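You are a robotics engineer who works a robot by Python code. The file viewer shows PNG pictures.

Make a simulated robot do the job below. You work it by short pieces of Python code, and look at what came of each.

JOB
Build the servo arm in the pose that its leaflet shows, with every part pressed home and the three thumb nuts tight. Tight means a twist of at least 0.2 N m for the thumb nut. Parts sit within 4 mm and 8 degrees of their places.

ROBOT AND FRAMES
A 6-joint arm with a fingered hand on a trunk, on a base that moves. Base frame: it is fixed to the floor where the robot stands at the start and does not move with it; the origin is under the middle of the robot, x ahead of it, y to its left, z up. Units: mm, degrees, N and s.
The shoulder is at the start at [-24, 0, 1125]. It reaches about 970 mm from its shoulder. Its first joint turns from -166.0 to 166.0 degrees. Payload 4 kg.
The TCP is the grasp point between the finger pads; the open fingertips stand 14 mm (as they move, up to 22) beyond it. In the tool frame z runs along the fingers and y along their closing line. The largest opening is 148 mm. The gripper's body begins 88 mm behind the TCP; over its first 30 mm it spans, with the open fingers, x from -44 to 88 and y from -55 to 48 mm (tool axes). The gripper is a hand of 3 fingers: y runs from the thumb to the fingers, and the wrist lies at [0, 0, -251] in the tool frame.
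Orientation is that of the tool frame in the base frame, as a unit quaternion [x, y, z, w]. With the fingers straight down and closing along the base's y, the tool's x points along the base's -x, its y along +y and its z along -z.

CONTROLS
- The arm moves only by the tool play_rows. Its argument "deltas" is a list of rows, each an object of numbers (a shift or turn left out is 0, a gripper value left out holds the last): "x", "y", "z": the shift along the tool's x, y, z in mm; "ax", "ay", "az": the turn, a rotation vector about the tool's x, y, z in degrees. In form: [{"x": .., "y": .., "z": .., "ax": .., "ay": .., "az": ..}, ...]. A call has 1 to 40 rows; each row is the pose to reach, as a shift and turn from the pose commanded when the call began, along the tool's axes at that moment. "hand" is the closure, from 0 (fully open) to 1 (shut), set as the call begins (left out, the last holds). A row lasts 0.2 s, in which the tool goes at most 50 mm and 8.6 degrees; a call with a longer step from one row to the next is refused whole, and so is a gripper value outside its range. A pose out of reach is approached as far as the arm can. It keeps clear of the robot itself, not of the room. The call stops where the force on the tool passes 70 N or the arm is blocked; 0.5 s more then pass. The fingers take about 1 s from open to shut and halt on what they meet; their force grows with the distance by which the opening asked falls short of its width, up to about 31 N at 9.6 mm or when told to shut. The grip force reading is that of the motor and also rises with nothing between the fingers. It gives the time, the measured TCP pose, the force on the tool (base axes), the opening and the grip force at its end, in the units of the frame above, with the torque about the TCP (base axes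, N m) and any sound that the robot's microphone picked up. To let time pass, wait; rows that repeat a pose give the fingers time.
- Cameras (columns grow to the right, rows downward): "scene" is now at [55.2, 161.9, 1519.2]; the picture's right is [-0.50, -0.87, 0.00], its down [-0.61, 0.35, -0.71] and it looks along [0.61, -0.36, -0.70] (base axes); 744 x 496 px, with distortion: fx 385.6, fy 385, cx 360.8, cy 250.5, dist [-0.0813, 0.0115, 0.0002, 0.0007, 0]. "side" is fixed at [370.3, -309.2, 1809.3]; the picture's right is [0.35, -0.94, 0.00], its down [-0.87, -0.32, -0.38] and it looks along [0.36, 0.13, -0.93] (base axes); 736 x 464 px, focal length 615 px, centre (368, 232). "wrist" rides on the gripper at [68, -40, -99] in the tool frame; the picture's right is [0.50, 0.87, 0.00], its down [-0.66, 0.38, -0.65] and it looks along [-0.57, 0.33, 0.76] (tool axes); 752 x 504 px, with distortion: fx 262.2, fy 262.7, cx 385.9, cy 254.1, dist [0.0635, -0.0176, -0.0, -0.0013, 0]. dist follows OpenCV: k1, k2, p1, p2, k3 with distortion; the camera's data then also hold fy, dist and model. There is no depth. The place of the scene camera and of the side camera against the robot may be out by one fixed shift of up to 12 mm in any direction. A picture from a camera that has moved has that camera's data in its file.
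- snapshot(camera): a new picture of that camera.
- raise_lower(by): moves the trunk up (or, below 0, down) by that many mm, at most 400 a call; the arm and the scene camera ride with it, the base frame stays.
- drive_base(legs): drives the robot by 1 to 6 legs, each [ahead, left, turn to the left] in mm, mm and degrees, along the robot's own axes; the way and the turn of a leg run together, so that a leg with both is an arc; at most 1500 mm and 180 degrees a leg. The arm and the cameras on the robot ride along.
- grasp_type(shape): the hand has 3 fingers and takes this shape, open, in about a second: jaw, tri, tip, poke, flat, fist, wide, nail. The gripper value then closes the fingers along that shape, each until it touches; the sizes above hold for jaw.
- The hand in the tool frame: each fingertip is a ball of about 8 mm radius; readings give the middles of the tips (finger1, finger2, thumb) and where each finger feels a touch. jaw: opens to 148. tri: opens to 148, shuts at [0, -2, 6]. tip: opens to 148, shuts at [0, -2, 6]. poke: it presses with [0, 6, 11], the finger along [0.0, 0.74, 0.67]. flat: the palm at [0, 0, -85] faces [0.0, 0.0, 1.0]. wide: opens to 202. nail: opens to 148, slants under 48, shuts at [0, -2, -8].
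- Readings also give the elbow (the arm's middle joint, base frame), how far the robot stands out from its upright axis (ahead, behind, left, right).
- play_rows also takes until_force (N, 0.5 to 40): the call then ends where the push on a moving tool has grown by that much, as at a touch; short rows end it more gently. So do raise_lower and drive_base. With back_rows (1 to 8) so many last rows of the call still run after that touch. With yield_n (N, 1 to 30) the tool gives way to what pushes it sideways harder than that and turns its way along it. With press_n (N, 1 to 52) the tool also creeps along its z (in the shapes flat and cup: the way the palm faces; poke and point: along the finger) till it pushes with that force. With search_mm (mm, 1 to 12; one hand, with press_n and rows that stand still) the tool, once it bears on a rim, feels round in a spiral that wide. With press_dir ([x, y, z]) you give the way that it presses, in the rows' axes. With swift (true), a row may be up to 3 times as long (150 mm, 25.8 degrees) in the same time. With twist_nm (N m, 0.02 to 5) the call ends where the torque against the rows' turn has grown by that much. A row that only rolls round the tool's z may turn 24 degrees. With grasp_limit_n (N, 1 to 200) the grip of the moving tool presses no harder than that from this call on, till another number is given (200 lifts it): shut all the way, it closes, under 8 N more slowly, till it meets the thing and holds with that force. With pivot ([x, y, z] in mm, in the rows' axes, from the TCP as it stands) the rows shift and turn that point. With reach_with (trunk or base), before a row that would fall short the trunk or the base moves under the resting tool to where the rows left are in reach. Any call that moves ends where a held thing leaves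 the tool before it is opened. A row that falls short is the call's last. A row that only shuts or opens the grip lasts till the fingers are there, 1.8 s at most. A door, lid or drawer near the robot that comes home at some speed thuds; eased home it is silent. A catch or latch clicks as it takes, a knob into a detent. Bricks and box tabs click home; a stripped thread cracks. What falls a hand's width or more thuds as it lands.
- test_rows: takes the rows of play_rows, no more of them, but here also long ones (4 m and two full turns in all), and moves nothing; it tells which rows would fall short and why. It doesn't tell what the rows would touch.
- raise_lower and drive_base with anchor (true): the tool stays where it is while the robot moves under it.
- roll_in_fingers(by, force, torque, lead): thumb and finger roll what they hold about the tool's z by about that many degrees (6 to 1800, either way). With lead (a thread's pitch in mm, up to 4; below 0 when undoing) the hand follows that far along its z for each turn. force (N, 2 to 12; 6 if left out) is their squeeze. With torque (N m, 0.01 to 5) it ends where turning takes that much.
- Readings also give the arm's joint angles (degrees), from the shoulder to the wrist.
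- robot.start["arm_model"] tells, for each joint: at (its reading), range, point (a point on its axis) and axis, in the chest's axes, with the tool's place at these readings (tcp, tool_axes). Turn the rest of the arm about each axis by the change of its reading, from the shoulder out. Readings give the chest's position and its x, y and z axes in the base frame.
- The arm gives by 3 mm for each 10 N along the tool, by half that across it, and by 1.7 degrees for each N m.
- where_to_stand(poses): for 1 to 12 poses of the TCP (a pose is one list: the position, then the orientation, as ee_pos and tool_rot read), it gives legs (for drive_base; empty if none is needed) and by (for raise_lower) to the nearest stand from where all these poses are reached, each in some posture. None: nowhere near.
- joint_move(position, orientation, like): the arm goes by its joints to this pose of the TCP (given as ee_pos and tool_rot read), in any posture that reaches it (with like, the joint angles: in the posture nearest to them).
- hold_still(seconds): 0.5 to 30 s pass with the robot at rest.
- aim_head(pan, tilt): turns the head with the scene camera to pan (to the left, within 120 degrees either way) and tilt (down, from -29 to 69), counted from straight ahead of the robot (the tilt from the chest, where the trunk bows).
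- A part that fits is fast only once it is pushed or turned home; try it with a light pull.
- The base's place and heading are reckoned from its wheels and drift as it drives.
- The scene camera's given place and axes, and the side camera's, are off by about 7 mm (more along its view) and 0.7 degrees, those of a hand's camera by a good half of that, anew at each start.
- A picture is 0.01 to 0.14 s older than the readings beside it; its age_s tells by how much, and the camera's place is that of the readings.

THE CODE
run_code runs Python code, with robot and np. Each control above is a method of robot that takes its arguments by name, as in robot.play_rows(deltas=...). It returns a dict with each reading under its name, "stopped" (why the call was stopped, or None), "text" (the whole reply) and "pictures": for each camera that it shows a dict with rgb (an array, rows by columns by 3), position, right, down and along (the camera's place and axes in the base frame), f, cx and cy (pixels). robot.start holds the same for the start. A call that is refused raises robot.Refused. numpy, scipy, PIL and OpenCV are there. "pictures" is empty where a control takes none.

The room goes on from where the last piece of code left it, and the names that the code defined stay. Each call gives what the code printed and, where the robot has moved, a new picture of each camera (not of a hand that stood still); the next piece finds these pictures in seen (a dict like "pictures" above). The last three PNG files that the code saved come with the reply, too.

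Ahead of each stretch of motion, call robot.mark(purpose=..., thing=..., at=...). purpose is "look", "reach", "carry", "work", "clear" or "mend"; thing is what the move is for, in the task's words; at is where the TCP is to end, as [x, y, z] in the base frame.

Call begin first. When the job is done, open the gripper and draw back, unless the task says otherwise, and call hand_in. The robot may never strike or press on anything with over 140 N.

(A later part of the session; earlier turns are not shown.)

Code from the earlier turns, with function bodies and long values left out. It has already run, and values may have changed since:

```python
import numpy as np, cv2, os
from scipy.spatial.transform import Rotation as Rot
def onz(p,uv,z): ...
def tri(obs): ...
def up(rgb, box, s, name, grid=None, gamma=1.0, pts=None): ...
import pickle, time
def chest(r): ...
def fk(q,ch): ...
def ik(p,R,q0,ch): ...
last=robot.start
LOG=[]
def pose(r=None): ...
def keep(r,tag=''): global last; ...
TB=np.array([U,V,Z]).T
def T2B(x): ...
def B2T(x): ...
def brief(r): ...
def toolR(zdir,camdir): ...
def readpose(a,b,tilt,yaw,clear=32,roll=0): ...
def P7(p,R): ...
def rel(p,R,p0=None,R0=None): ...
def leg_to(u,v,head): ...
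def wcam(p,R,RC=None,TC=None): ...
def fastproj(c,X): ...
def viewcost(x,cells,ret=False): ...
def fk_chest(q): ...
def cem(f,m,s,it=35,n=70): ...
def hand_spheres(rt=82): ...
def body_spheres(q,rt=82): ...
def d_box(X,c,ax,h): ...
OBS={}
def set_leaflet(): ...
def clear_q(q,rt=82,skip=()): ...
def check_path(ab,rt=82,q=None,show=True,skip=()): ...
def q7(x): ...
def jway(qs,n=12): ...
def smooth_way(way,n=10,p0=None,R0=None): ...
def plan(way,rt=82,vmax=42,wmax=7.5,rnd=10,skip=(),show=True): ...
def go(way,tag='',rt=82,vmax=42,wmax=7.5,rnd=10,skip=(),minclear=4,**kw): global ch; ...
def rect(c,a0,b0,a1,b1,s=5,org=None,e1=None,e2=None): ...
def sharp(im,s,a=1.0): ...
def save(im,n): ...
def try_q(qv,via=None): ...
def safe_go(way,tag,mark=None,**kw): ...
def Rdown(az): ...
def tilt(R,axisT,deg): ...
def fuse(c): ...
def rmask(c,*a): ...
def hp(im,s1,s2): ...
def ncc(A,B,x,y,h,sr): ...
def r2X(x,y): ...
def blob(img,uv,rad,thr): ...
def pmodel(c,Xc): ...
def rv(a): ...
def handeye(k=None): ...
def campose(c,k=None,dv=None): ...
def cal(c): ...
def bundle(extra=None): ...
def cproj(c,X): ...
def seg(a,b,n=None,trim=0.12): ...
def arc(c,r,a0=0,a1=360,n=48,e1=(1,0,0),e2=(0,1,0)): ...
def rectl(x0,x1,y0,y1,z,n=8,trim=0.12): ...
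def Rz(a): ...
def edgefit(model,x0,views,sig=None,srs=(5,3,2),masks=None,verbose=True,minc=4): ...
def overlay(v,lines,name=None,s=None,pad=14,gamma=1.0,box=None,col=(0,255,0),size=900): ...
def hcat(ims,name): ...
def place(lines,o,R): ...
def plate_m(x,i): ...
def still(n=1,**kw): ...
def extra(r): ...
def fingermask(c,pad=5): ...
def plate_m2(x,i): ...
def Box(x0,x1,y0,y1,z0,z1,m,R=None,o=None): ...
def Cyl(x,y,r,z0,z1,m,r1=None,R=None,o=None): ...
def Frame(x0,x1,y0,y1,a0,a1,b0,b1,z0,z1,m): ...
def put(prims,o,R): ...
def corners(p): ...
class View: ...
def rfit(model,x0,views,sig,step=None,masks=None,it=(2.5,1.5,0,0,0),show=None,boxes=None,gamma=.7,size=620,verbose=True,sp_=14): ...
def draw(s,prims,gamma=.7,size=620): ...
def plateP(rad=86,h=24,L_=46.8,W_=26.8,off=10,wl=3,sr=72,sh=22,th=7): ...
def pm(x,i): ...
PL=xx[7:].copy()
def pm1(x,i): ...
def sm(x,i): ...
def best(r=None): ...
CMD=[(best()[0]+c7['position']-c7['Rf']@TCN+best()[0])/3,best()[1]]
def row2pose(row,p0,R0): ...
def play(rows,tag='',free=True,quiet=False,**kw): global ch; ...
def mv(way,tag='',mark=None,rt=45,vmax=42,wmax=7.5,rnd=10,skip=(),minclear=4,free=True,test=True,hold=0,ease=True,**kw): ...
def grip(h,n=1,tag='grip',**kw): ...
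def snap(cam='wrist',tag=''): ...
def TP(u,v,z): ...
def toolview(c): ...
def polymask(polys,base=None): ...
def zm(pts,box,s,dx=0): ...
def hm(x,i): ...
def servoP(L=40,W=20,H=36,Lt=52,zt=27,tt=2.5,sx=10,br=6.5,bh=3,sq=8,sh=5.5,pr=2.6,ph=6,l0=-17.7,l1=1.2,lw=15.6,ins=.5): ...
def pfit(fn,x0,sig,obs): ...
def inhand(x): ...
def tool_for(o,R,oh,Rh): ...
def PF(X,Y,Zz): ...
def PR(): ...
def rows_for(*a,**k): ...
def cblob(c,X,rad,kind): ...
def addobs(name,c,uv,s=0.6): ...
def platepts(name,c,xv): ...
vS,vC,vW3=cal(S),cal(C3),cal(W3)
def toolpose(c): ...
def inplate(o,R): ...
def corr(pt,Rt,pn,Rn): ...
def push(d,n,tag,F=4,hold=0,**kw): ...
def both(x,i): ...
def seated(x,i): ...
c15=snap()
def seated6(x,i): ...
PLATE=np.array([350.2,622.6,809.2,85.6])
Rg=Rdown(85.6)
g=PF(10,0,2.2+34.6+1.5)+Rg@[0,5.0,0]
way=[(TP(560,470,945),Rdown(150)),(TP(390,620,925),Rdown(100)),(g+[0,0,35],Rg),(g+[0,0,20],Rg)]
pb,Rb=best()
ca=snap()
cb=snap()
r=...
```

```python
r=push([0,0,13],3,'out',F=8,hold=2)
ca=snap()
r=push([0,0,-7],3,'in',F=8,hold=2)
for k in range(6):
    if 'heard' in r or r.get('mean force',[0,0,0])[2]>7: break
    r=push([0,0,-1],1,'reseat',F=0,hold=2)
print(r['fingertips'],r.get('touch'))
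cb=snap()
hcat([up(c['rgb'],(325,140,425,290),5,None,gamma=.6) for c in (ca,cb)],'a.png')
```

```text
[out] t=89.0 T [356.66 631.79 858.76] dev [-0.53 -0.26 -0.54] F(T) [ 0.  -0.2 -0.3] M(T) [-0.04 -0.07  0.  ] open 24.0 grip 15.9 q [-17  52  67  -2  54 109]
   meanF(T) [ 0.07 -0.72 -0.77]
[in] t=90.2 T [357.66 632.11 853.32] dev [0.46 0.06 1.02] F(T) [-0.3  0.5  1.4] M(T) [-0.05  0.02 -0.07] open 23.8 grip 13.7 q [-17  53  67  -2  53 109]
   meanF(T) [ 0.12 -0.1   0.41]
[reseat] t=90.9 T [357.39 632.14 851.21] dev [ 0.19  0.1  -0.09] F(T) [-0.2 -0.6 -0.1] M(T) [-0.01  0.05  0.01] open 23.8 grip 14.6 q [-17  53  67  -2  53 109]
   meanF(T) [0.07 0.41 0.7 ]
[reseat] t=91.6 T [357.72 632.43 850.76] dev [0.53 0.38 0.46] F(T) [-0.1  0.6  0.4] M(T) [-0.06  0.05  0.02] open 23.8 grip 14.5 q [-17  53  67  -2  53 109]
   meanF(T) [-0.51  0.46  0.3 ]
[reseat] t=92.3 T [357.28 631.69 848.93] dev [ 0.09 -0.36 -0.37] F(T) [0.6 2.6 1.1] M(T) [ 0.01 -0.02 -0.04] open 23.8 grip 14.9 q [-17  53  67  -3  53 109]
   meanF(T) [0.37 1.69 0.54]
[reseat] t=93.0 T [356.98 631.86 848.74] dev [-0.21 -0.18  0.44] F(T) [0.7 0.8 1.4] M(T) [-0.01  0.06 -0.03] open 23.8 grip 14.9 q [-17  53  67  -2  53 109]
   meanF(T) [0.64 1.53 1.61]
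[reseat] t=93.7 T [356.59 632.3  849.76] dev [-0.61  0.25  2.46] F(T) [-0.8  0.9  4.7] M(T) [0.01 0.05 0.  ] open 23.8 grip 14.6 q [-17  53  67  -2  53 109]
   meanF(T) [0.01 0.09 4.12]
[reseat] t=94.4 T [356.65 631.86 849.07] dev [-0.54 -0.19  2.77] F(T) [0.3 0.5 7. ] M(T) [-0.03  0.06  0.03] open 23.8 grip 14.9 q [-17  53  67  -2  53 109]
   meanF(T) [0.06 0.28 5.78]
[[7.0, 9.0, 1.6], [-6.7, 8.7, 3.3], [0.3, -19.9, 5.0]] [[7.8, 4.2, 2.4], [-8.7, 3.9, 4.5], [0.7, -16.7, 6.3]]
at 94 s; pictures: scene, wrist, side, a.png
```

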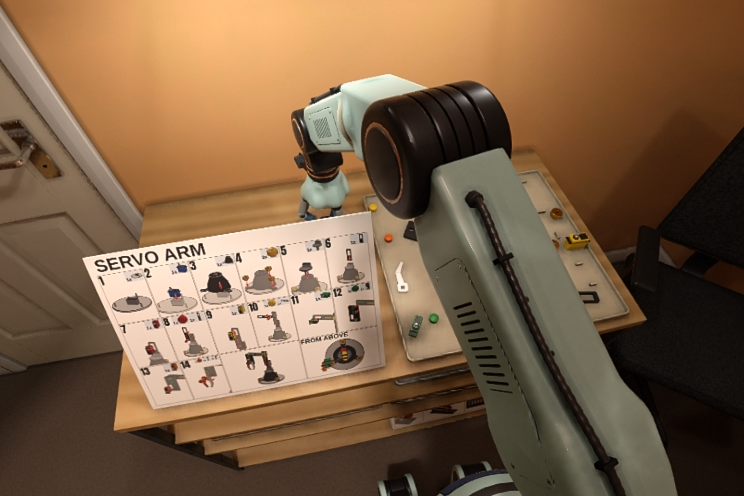

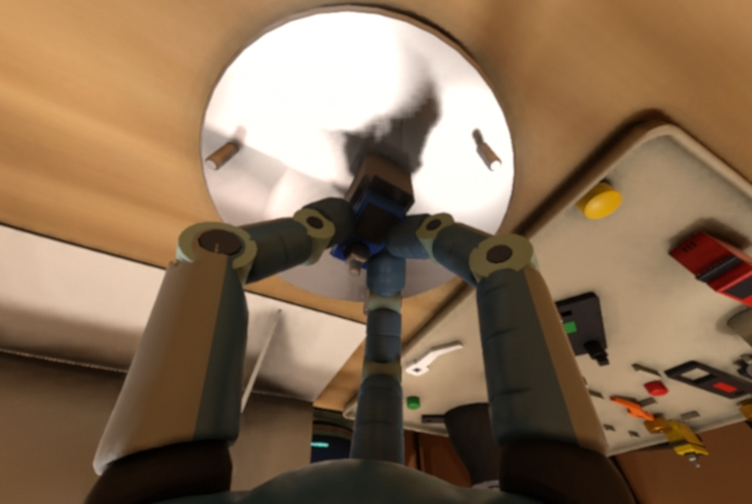

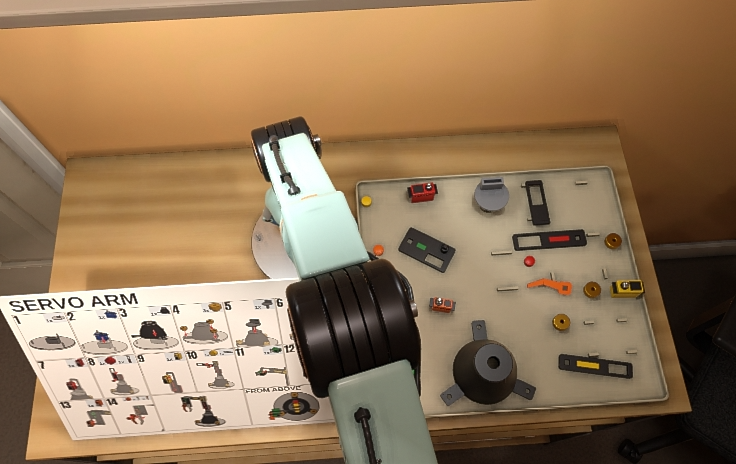

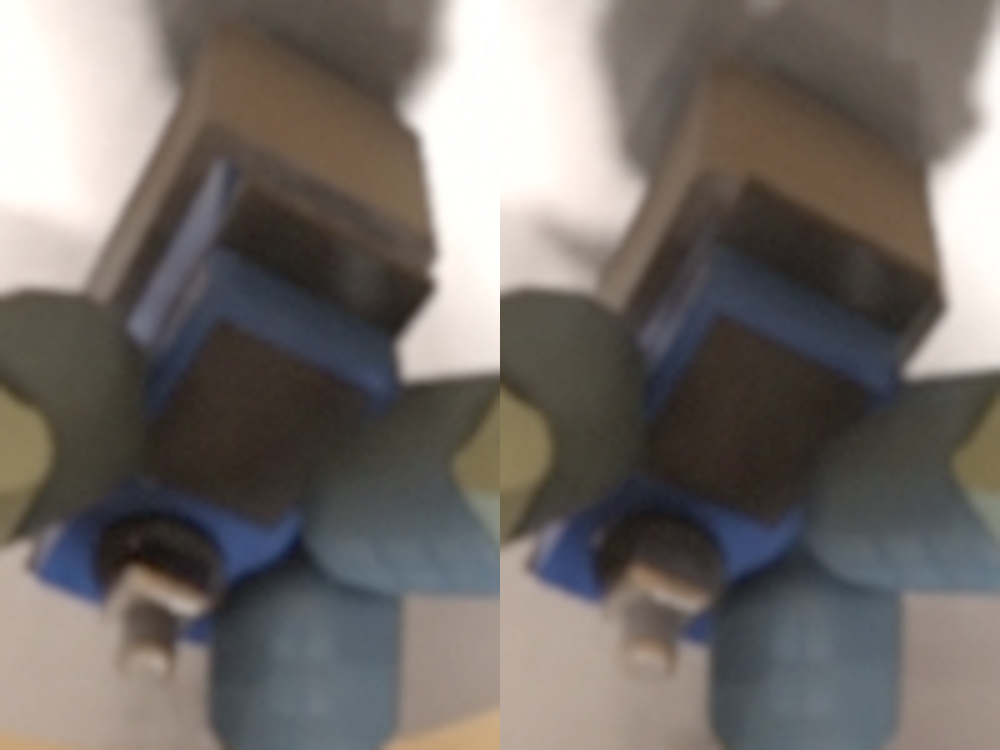

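```python
r=push([0,0,1.5],1,'rel',F=0,hold=1,hand=0.62)
Rg=CMD[1].copy(); top=2.2+34.7
g=PF(16,0,top+8)-Rg@np.array([0,-35.7,6])
mv([(CMD[0]+[0,0,20],Rg),(g+[0,0,9],Rg),(g+[0,0,3],Rg)],'over',('mend','the blue servo'),rt=36,rnd=2,vmax=20,free=False)
r=push([0,0,-8],4,'touch',F=2); print(r['fingertips'],r.get('touch'))
for k in range(9):
    if 'heard' in r or r.get('mean force',[0,0,0])[2]>18: break
    r=push([0,0,-1],1,'press',F=0,hold=2)
print(r['fingertips'],r.get('touch'))
```

```text
[rel] t=95.3 T [357.17 631.02 848.03] dev [-0.02 -1.03  0.23] F(T) [-0.7  0.6  0.5] M(T) [0.04 0.03 0.  ] open 52.2 grip 0.0 q [-17  53  67  -2  53 109]
[over] t=96.4 T [387.44 635.01 863.57] dev [ 0.42 -0.83  0.49] F(T) [-0.5 -0.2  0.8] M(T) [-0.    0.01  0.  ] open 57.1 grip 0.1 q [-14  51  68  -2  54 106]
[touch] t=97.6 T [388.06 634.73 861.59] dev [ 1.03 -1.12  6.51] F(T) [-0.5 -0.2  1.3] M(T) [ 0.02  0.06 -0.01] open 56.0 grip 0.0 q [-14  51  68  -2  54 106]
   STOP: stopped in row 3: the force on the tool changed by as much as was asked; the commanded pose now lies on the row's line, as far along as the tool got
   SOUND snap
[[31.1, 18.1, 5.9], [-30.5, 18.3, 6.3], [0.4, -35.3, 6.3]] [None, None, [0.7, -38.3, 14.5]]
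[[31.1, 18.1, 5.9], [-30.5, 18.3, 6.3], [0.4, -35.3, 6.3]] [None, None, [0.7, -38.3, 14.5]]
at 98 s; pictures: scene, wrist, side
```

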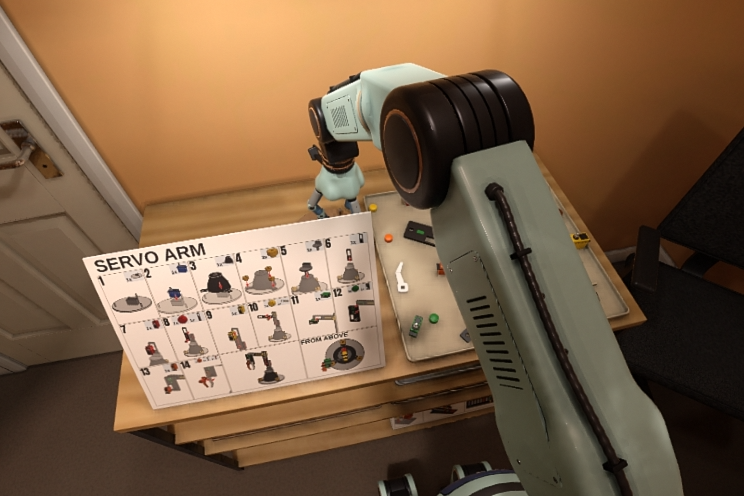

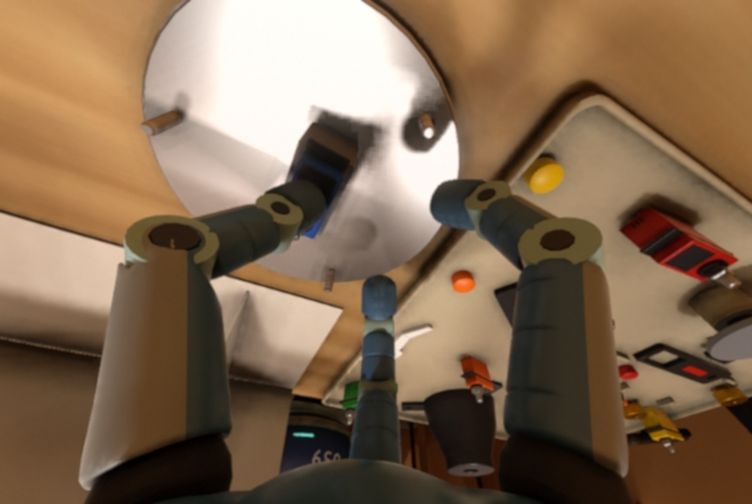

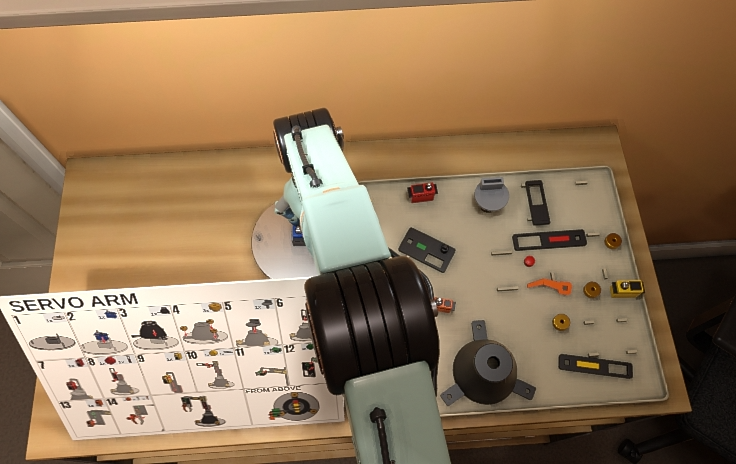

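```python
def coneP(r0=51,r1=46,r2=27,h1=30,H=72,hr=9,fr=84,fw=20,ft=3,sr=72,holr=3.6,rm=38):
    P_=[Cyl(0,0,r0,0,h1,'c',r1=r1),Cyl(0,0,r1,h1,(h1+H)/2,'c',r1=rm),Cyl(0,0,rm,(h1+H)/2,H,'c',r1=r2),Cyl(0,0,hr,H,H+.05,'hole')]
    for a in (0,120,240): P_+=[Box(45,fr,-fw/2,fw/2,0,ft,'f%d'%a,R=Rz(a)),Cyl(sr,0,holr,ft,ft+.05,'h%d'%a,R=Rz(a))]
    return P_
def cm(x,i): return put(coneP(*x[4:]),T2B(x[:3]),TB@Rz(x[3]))
v15=cal(c15); t0=time.time()
xc=rfit(cm,[636.3,373.1,806.3,89.5, 51,46,27,30,73,9,84,20,3,72,3.6,38],[v15,vS,vW3,vC],[2,2,1,2, 3,3,2,0,2,1,2,2,.7,1,.5,3],masks=[fingermask(c15),None,None,None],it=(1.2,.6,0,0),show='a.png',size=450)
print(time.time()-t0)
way=[(CMD[0]+[0,0,45],Rdown(90)),(TP(470,580,955),Rdown(120)),(TP(605,425,955),Rdown(168)),(TP(xc[0],xc[1],915),Rdown(xc[3]+90))]
mv(way,'cone2',('reach','the cone'),rt=66,hand=0.22,minclear=12)
```

```text
fit [636.78 372.3  805.18  89.52  51.55  44.85  28.23  30.    74.69   9.25  82.57  21.41   4.64  71.94   4.15  35.52] 
   +- [0.02 0.02 0.07 0.02 0.02 0.07 0.03 0.   0.08 0.05 0.05 0.05 0.09 0.18 0.16 0.12] res [5.2, 9.8, 9.1, 8.2] last step 0.44
10.906392335891724
[cone2] t=100.7 T [635.76 372.63 914.15] dev [-1.02  0.33 -0.85] F(T) [ 0.2 -0.1  0.1] M(T) [-0.03 -0.01  0.01] open 113.6 grip 0.0 q [ 17  17 127   5  29 -25]
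at 101 s; pictures: scene, wrist, side, a.png
```

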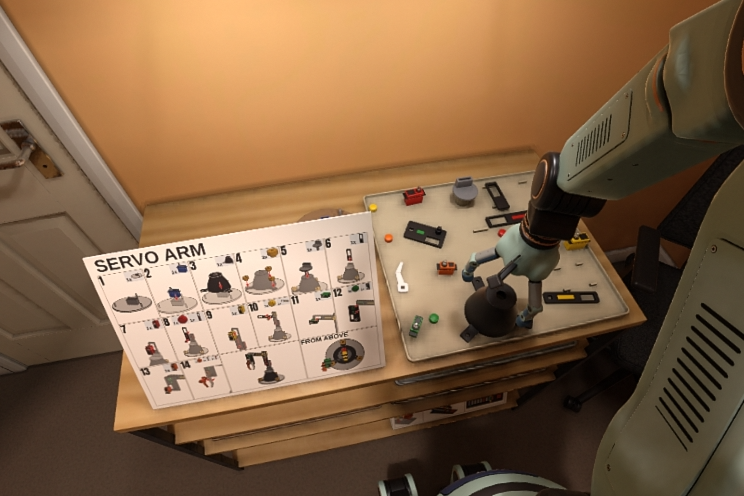

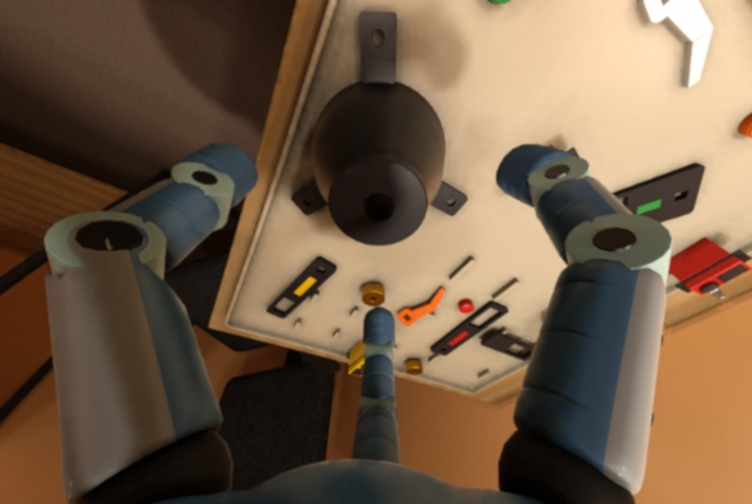

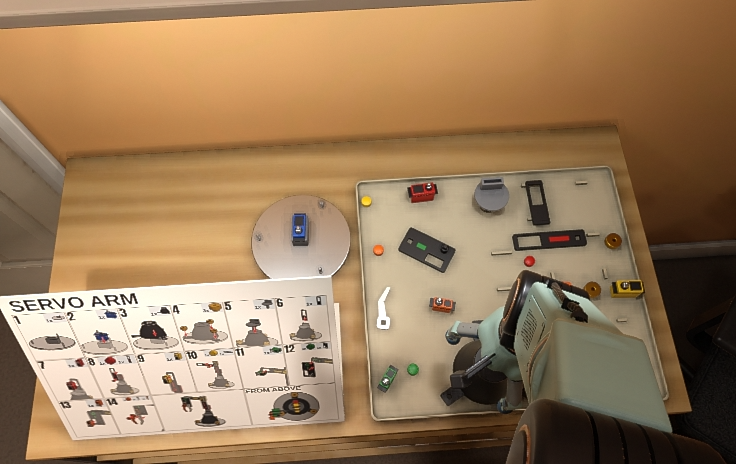

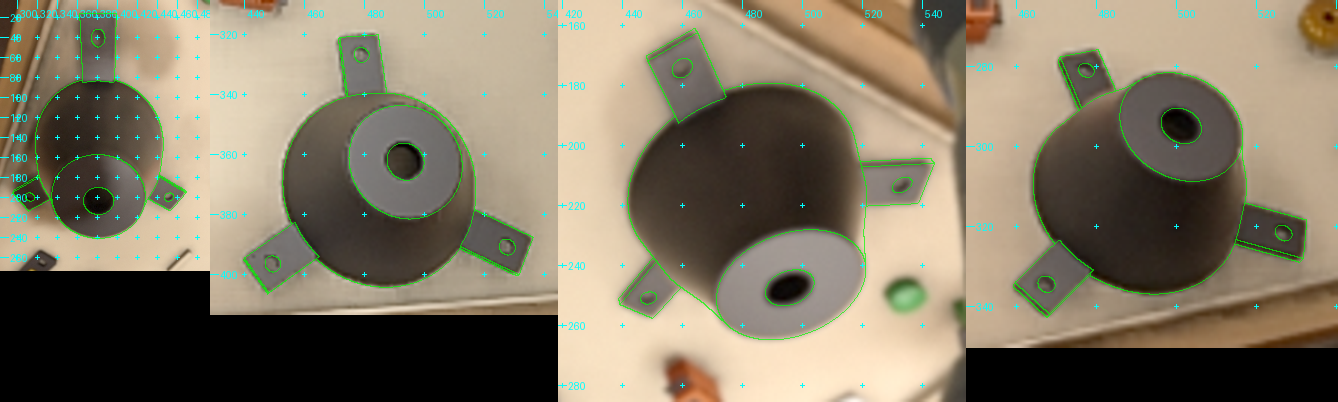

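```python
CONE=xc[4:].copy()
pb,Rb=best()
mv(corr(TP(xc[0],xc[1],836),Rdown(xc[3]+90),pb,Rb),'cone3',rt=66,skip=('cone',),vmax=32)
grip(0.48,2)
OBS.pop('cone')
mv((CMD[0]+[0,0,75],CMD[1]),'cone4',('carry','the cone'),rt=54,vmax=28,hold=2); print(last['fingertips'])
c16=snap()
RFc=np.array([[np.cos(np.radians(-30)),np.sin(np.radians(-30)),0],[0,0,0],[0,0,-1.]]).T; RFc[:,1]=np.cross(RFc[:,2],RFc[:,0])
def hc(x,i): return put(coneP(*CONE),x[:3],rv(x[3:6])@RFc)
xhc=rfit(hc,[0,0,30,0,0,0],[toolview(c16)],[3,3,3,4,4,4],masks=[fingermask(c16,6)],it=(2,1,0,0),show='a.png',size=800)
```

```text
[cone3] t=102.0 T [636.44 371.36 835.95] dev [-1.05 -0.72 -0.64] F(T) [-0.6  0.1  0.2] M(T) [ 0.02  0.01 -0.01] open 113.6 grip 0.0 q [ 16  29 127   6  17 -25]
[grip] t=103.7 T [636.69 371.57 836.54] dev [-0.49 -0.29  0.14] F(T) [0.  0.1 1.2] M(T) [-0.03  0.01  0.03] open 84.7 grip 25.9 q [ 16  29 127   6  17 -25]
   meanF(T) [ 0.14 -0.06  0.46]
   tips [[42.4, 23.7, 6.1], [-43.5, 23.3, 5.1], [-0.4, -51.3, 6.6]] touch [[40.2, 21.2, 7.2], [-39.3, 21.2, 6.3], [0.8, -47.8, 7.2]]
[cone4] t=105.0 T [636.17 372.08 910.74] dev [-1.01  0.23 -0.66] F(T) [-1.3  0.1 -1.6] M(T) [ 0.02 -0.01  0.  ] open 84.8 grip 25.2 q [ 17  18 127   4  28 -23]
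   meanF(T) [-0.28  0.14 -0.72]
[[44.1, 24.0, 6.1], [-42.9, 23.1, 5.8], [0.2, -52.9, 6.2]]
fit [ 0.13 -1.61 31.89 -0.22  0.21  0.16] 
   +- [0.03 0.03 0.03 0.03 0.04 0.03] res [11.8] last step 0.17
at 105 s; pictures: scene, wrist, side, a.png
```

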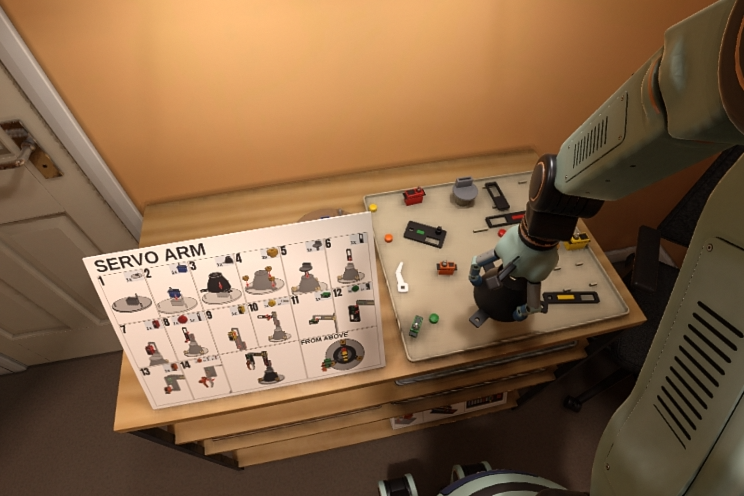

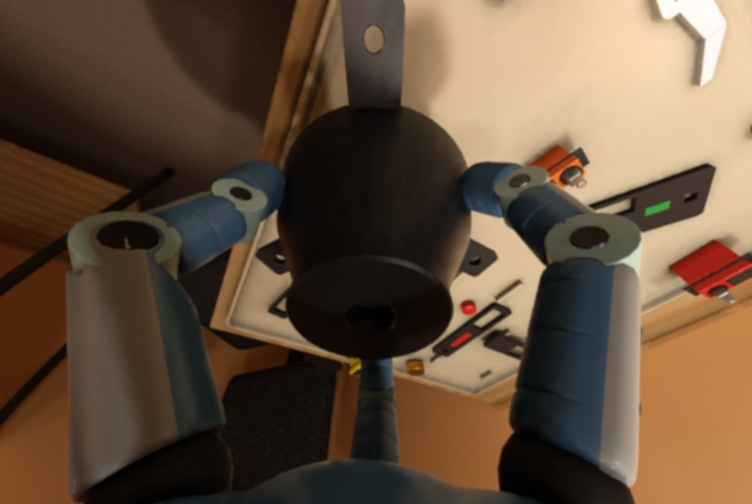

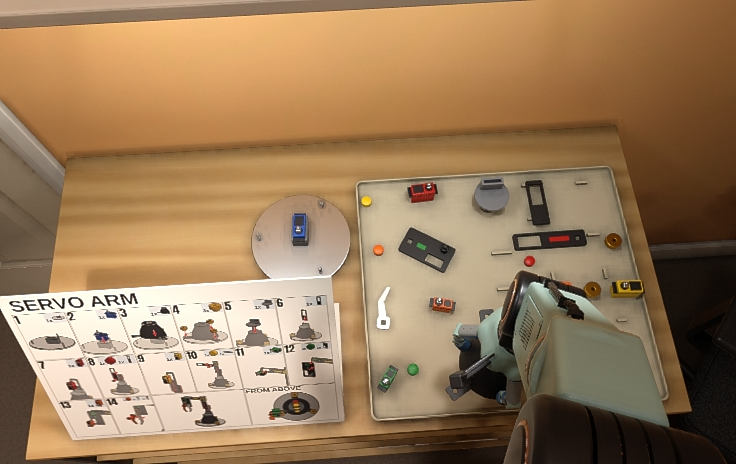

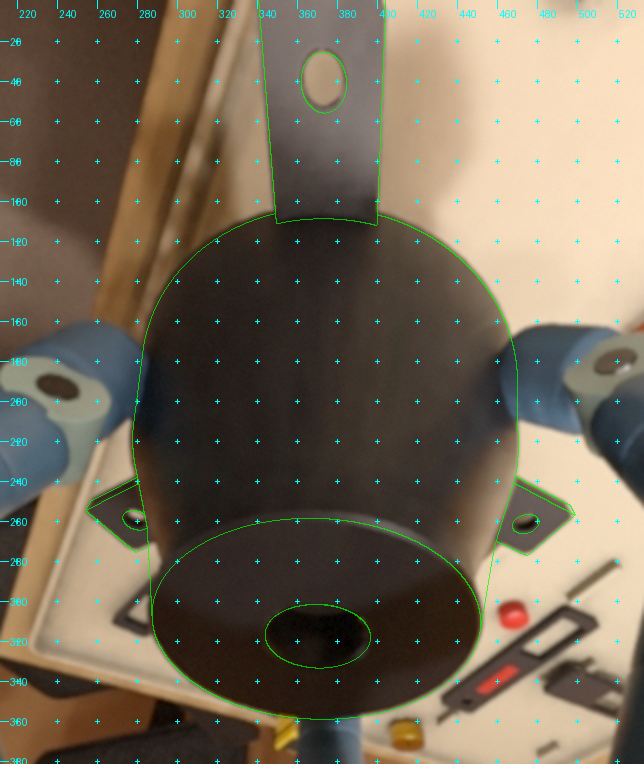

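```python
ohc,Rhc=xhc[:3],rv(xhc[3:6])@RFc
pt,Rt=tool_for(PF(0,0,23+7),PR()@Rz(90),ohc,Rhc); print(B2T(pt),B2T(Rt[:,0]))
way=[(TP(560,560,920),Rdown(165)),(pt+[0,0,48],Rt),(pt+[0,0,30],Rt)]
mv(way,'cone5',('carry','the cone'),rt=54,vmax=36,minclear=25,rnd=8)
pb,Rb=best(); mv(corr(pt,Rt,pb,Rb),'cone6',rt=54,vmax=20,hold=1)
c17=snap()
def cb_(x,i):
    pn,Rn=toolpose(cc_); return put(coneP(*CONE),pn+Rn@x[:3],Rn@rv(x[3:6])@RFc)+put(plateP(*PL),T2B(x[6:9]),TB@Rz(x[9]))
cc_=c17
x=rfit(cb_,np.r_[xhc,PLATE],[cal(c17)],[.3,.3,.3,.3,.3,.3,2,2,1,.3],masks=[fingermask(c17,6)],it=(1,.5,0,0),show='a.png',size=900)
pn,Rn=toolpose(c17); Rp=TB@Rz(x[9]); print(Rp.T@(pn+Rn@x[:3]-T2B(x[6:9])),np.degrees(Rot.from_matrix(Rp.T@Rn@rv(x[3:6])@RFc@Rz(-90)).as_rotvec()))
```

```text
[351.19 624.03 871.09] [-0.83  0.56 -0.  ]
[cone5] t=108.1 T [350.96 625.14 900.97] dev [-0.23  1.11 -0.11] F(T) [-0.8 -0.1 -0.9] M(T) [ 0.01  0.   -0.02] open 84.8 grip 25.7 q [-18  48  68  -2  57  50]
[cone6] t=108.8 T [351.27 624.23 870.35] dev [-0.07  0.99 -0.81] F(T) [ 0.1  0.2 -0.5] M(T) [ 0.   -0.02  0.03] open 84.8 grip 25.5 q [-18  50  69  -3  54  50]
fit [  0.78  -2.41  31.93  -0.58  -0.35   0.33 350.1  623.44 807.93  85.77] 
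   +- [0.02 0.02 0.02 0.02 0.03 0.02 0.05 0.05 0.13 0.28] res [11.5] last step 0.15
[-0.28  0.68 30.83] [-1.09  0.09 -0.35]
at 109 s; pictures: scene, wrist, side, a.png
```

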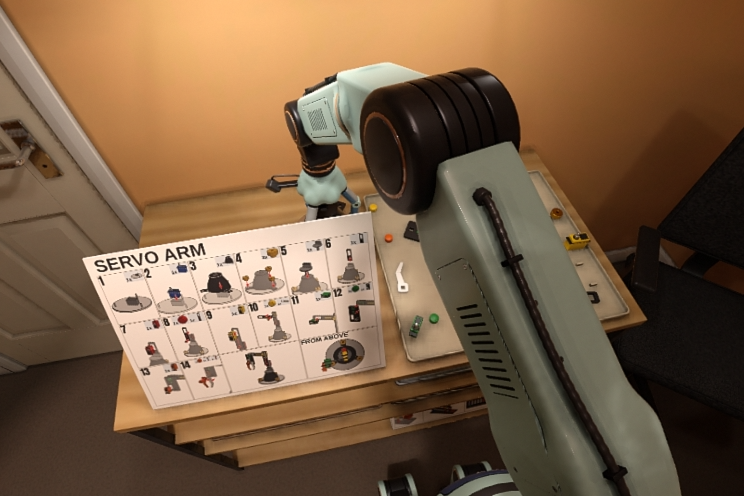

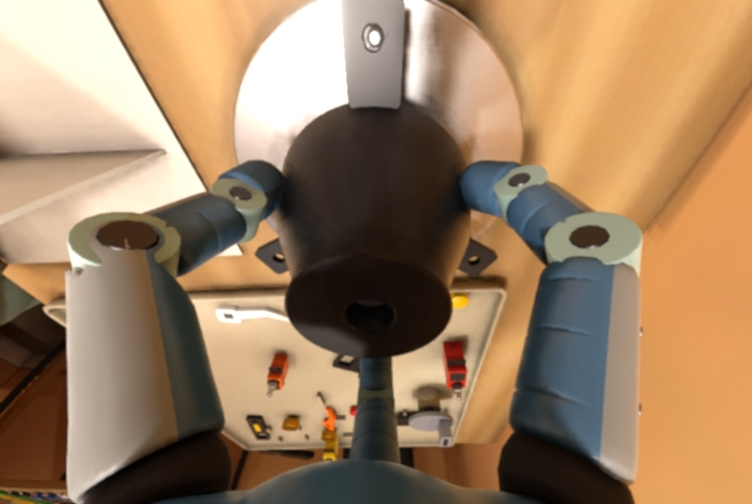

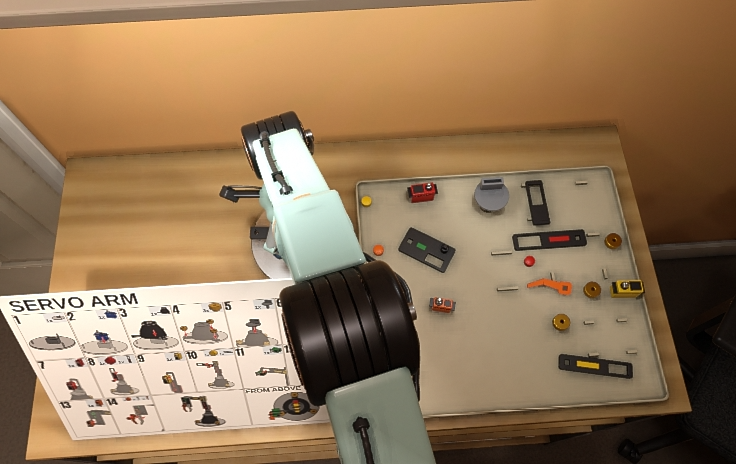

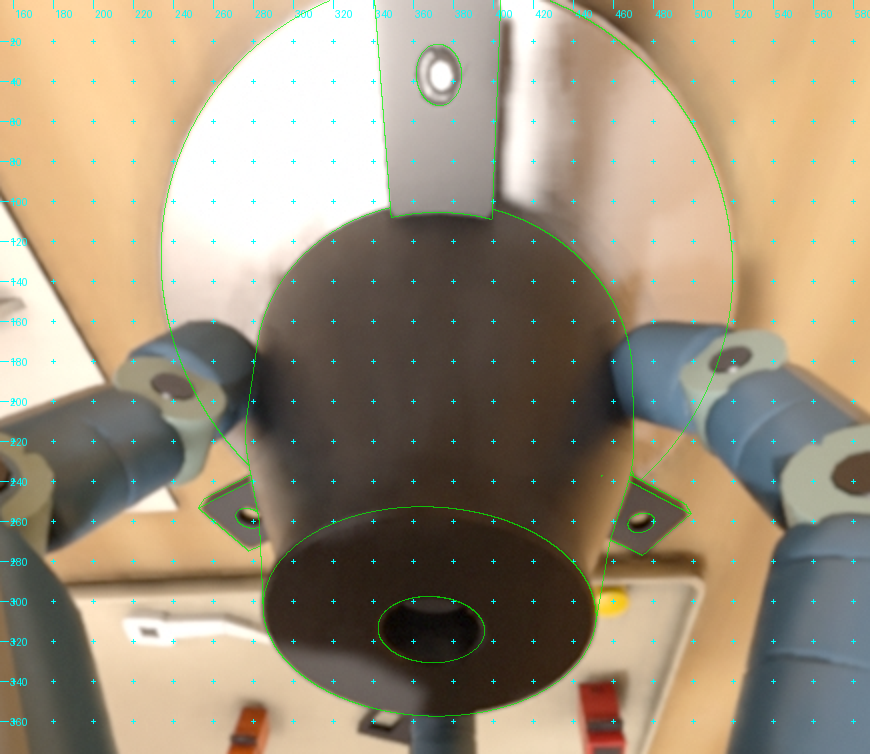

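```python
d=Rp@np.array([0.4,-0.6,-4]); mv((CMD[0]+d,rv(Rp@[0.7,0,0.3])@CMD[1]),'cone7',rt=54,free=False)
r=push([0,0,-30],10,'cone8',F=5)
c18=snap()
```

```text
[cone7] t=109.3 T [352.76 625.07 865.96] dev [ 0.8   1.18 -0.96] F(T) [-0.7 -0.4 -0.5] M(T) [ 0.01 -0.02 -0.01] open 84.8 grip 25.1 q [-17  50  69  -2  54  49]
[cone8] t=111.9 T [351.96 624.56 842.94] dev [0.   0.66 6.02] F(T) [0.6 1.9 1.2] M(T) [-0.11 -0.04  0.03] open 84.9 grip 26.2 q [-17  53  69  -2  52  49]
   STOP: stopped in row 10: the force on the tool changed by as much as was asked; the commanded pose now lies on the row's line, as far along as the tool got
at 112 s; pictures: scene, wrist, side
```

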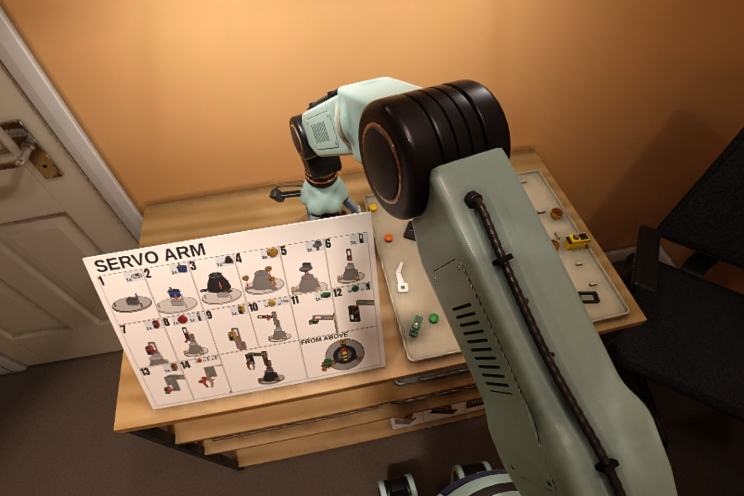

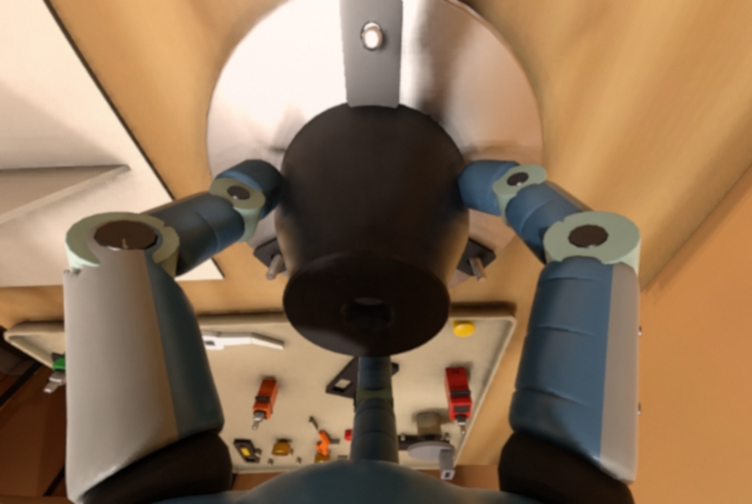

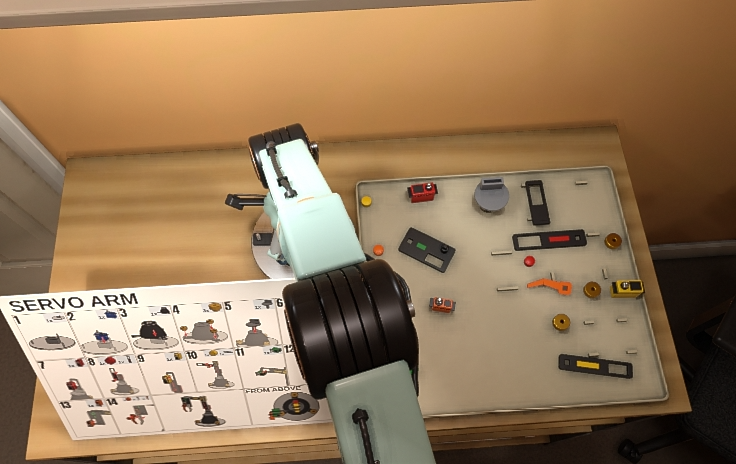

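```python
robot.mark(purpose='work',thing='the cone',at=[float(x) for x in CMD[0]+[0,0,-2]])
for k in range(4):
    r=push([0,0,-1.4],1,'conepress',F=0,hold=2)
    if 'heard' in r or r['mean force'][2]>7: break
```

```text
[conepress] t=112.6 T [352.24 624.41 842.61] dev [0.37 0.14 1.43] F(T) [2.1 2.1 3. ] M(T) [-0.03 -0.06  0.05] open 84.8 grip 25.6 q [-17  53  69  -2  52  49]
   meanF(T) [2.19 1.99 2.33]
[conepress] t=113.3 T [351.95 624.48 842.92] dev [0.08 0.21 3.14] F(T) [0.7 0.4 4.5] M(T) [-0.05 -0.06 -0.02] open 84.8 grip 26.3 q [-17  53  69  -2  52  49]
   meanF(T) [0.9  0.74 4.41]
[conepress] t=114.0 T [353.06 624.86 842.94] dev [1.19 0.59 4.56] F(T) [ 0.4 -0.4  8.5] M(T) [-0.11 -0.03 -0.06] open 84.9 grip 26.1 q [-17  53  69  -2  52  49]
   meanF(T) [ 0.6  -0.03  8.53]
at 114 s; pictures: scene, wrist, side
```

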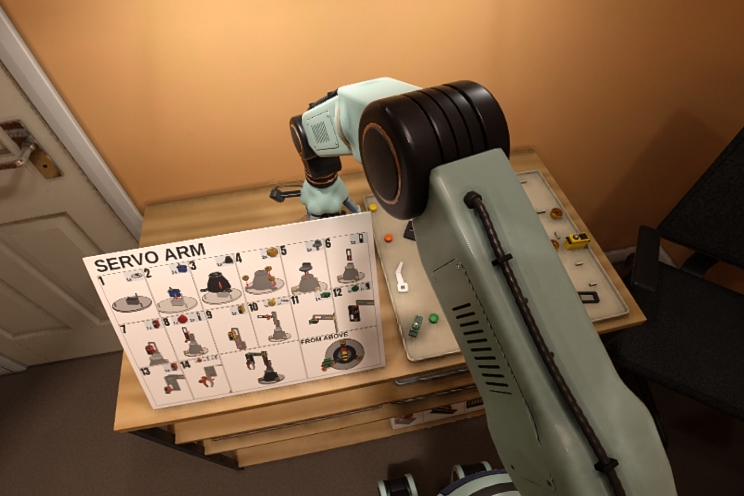

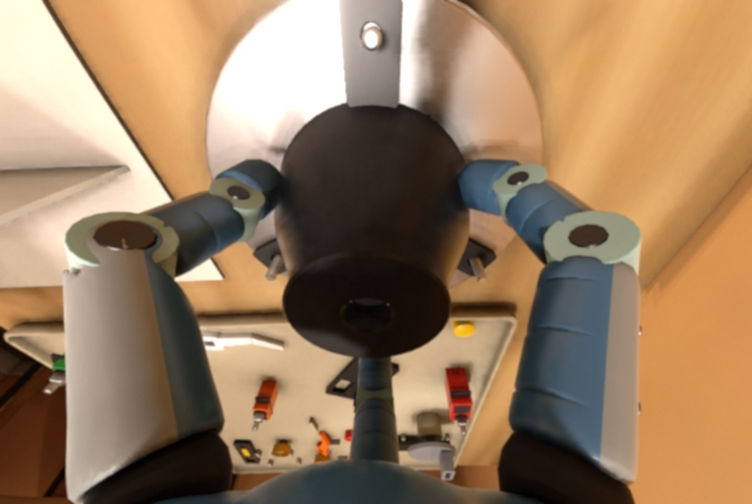

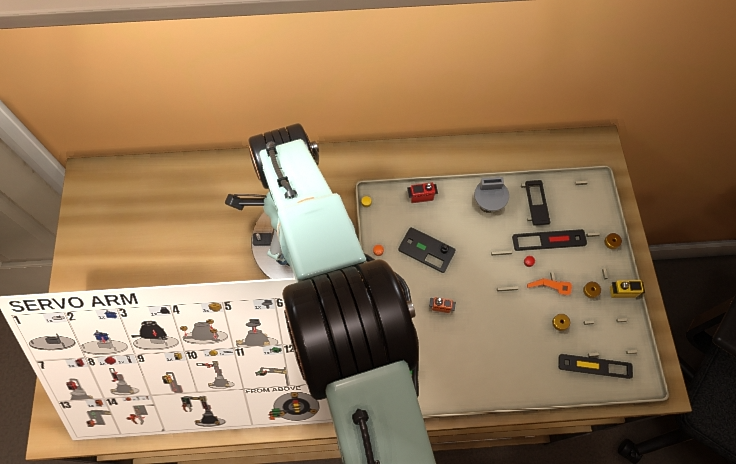

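```python
robot.mark(purpose='clear',thing='the cone',at=[float(x) for x in CMD[0]+[0,0,75]])
push([0,0,2],2,'rel',F=0,hand=0.2)
mv((CMD[0]+[0,0,72],CMD[1]),'cone9',rt=66,vmax=35)
c19=snap()
def cs_(x,i):
    Rp=TB@Rz(x[3]); return put(plateP(*PL),T2B(x[:3]),Rp)+put(coneP(*CONE),T2B(x[:3])+Rp@x[4:7],Rp@rv(x[7:10])@Rz(90))
x=rfit(cs_,np.r_[PLATE,0,0,0,0,0,0],[cal(c19)],[2,2,2,1,1,1,2,1,1,1],masks=[fingermask(c19,4)],it=(1,.5,0,0),show='a.png',size=800)
OBS['cone']=(PF(0,0,37),PR(),np.array([30,30,38.]))
robot.mark(purpose='reach',thing='a thumb nut',at=[float(x) for x in TP(771,440,865)])
r=keep(robot.grasp_type(shape='tip'),'tip'); print(r['fingertips'],r['opening'])
way=[(TP(470,590,930),Rdown(165)),(TP(740,455,905),Rdown(200)),(TP(771,440.2,862),Rdown(205.6))]
mv(way,'nutA1',rt=50,hand=0.7,minclear=10); print(last['fingertips'])
c20=snap()
```

```text
[rel] t=116.5 T [352.98 623.96 839.73] dev [ 1.1  -0.31 -0.64] F(T) [-0.5 -0.4 -0.3] M(T) [0.01 0.   0.02] open 118.8 grip 0.0 q [-17  53  69  -2  51  49]
[cone9] t=117.7 T [353.25 624.22 913.85] dev [ 1.38 -0.05  1.48] F(T) [1.1 0.2 0.1] M(T) [-0.    0.02  0.03] open 118.8 grip 0.1 q [-17  46  69  -2  58  49]
fit [350.98 623.61 808.47  86.15  -0.52   0.45   3.11   0.28  -0.02  -0.32] 
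   +- [0.03 0.03 0.08 0.06 0.04 0.03 0.09 0.04 0.03 0.06] res [7.7] last step 0.24
[[71.5, 40.5, 6.0], [-70.9, 40.4, 6.6], [-0.5, -81.4, 6.6]] 145.6
[nutA1] t=121.5 T [771.17 438.81 861.  ] dev [ 0.17 -1.39 -1.  ] F(T) [ 0.5 -0.8  0.4] M(T) [0.03 0.03 0.  ] open 44.1 grip 0.1 q [ 28  36 103   7  35 -62]
[[25.9, 14.9, 4.4], [-25.8, 14.8, 6.0], [-0.6, -29.1, 6.1]]
at 122 s; pictures: scene, wrist, side, a.png
```

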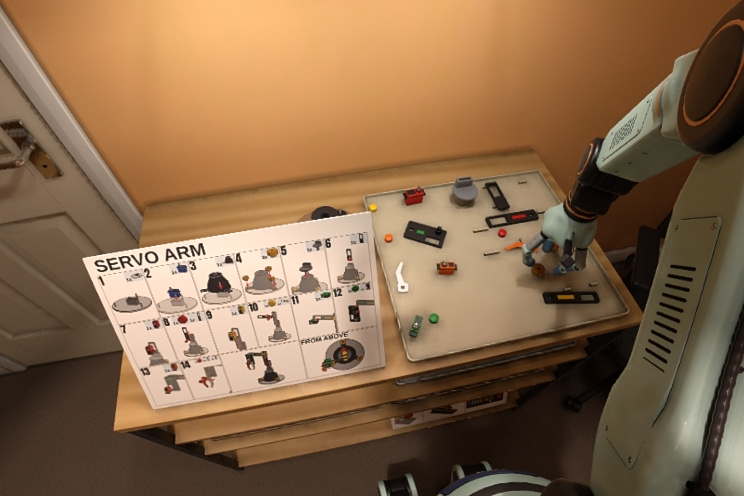

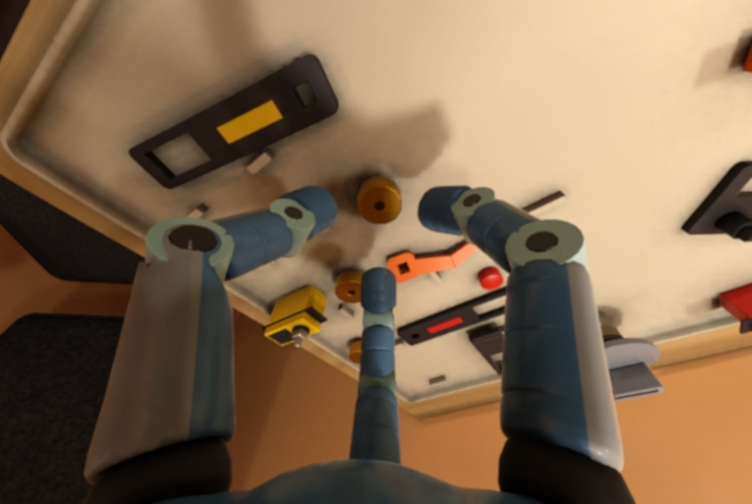

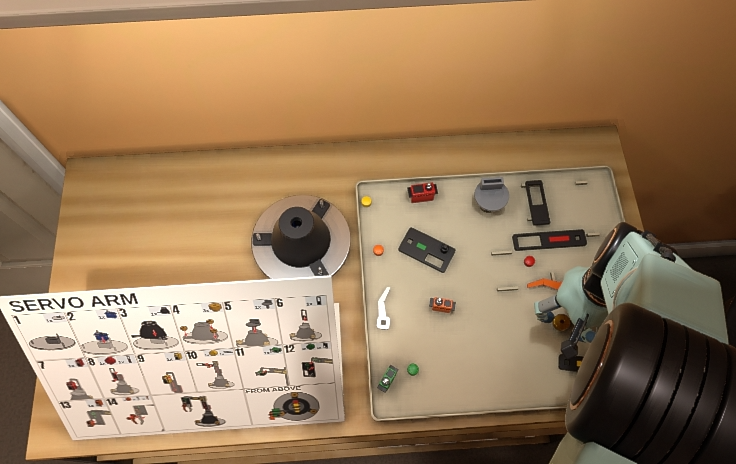

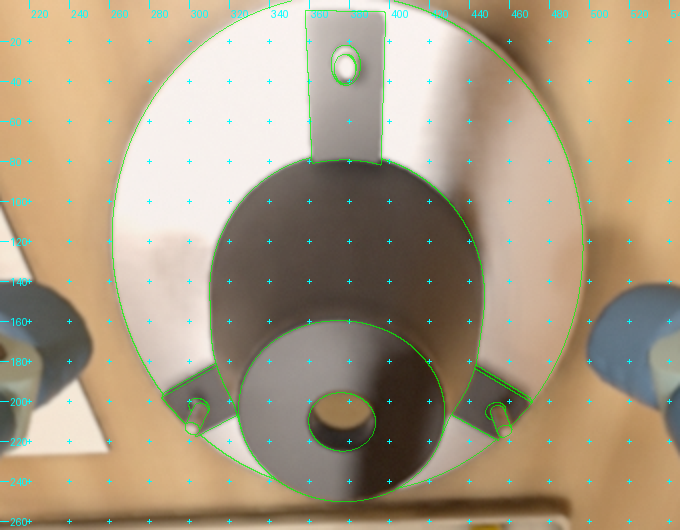

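```python
PL[0]=85.3; PL[1]=25; PL[7]=21; PLATE=np.array([350.6,623.2,811.3,85.8])
def nutP(r=12.5,H=17,h0=7,rb=8,hr=2.8): return [Cyl(0,0,r,h0,H,'n'),Cyl(0,0,rb,0,h0,'b'),Cyl(0,0,hr,H,H+.05,'h')]
def nm(x,i): return put(nutP(*x[3:]),T2B(x[:3]),TB)
v20=cal(c20)
xn=rfit(nm,[771,440.2,806,12.5,17,7,8,2.8],[v20,cal(c15),vW3,vS,vC],[2,2,0,2,2,2,0,1],masks=[fingermask(c20,2),fingermask(c15,2),None,None,None],it=(1,.5,0,0),show='a.png',size=300)
NUT=xn[3:].copy()
pn,Rn=toolpose(c20)
mv(corr(TP(xn[0],xn[1],806+NUT[1]-4.8+6),Rdown(205.6),pn,Rn),'nutA2',rt=30,vmax=25,minclear=2)
grip(0.9,2)
mv((CMD[0]+[0,0,40],CMD[1]),'nutA3',('carry','a thumb nut'),rt=20,vmax=25,minclear=2); print(last['fingertips'],last.get('touch'))
c21=snap(); up(c21['rgb'],(310,170,450,290),6,'b.png')
```

```text
fit [771.38 439.44 806.    13.06  17.82   7.39   8.     3.09] 
   +- [0.05 0.07 0.   0.04 0.11 0.23 0.   0.08] res [4.0, 7.6, 7.0, 16.8, 11.5] last step 0.25
[nutA2] t=122.3 T [770.7  438.63 825.18] dev [-0.68 -1.57 -0.33] F(T) [ 0.  -0.2  0.5] M(T) [0.02 0.01 0.  ] open 44.1 grip 0.0 q [ 28  40 102   7  31 -64]
[grip] t=123.8 T [770.83 438.8  825.18] dev [-0.34 -0.92 -0.23] F(T) [ 0.2  0.4 -0.2] M(T) [-0.01  0.02 -0.01] open 21.3 grip 14.8 q [ 28  40 102   7  31 -64]
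   meanF(T) [-0.02 -0.23  0.1 ]
   tips [[16.3, 10.1, 4.7], [-16.4, 9.7, 6.3], [0.1, -16.0, 4.9]] touch [[10.8, 8.5, 5.0], [-12.2, 6.7, 5.9], [-1.0, -10.9, 4.5]]
[nutA3] t=124.7 T [771.1  439.09 865.56] dev [-0.08 -0.63  0.15] F(T) [-0.  -0.1 -0.6] M(T) [ 0.03 -0.01 -0.01] open 21.3 grip 14.5 q [ 28  35 103   7  35 -63]
[[16.3, 10.1, 4.7], [-16.4, 9.7, 6.3], [0.1, -16.0, 4.9]] [[10.8, 8.5, 4.6], [-11.9, 6.8, 6.0], [-1.1, -10.5, 5.1]]
at 125 s; pictures: scene, wrist, side, a.png, b.png
```

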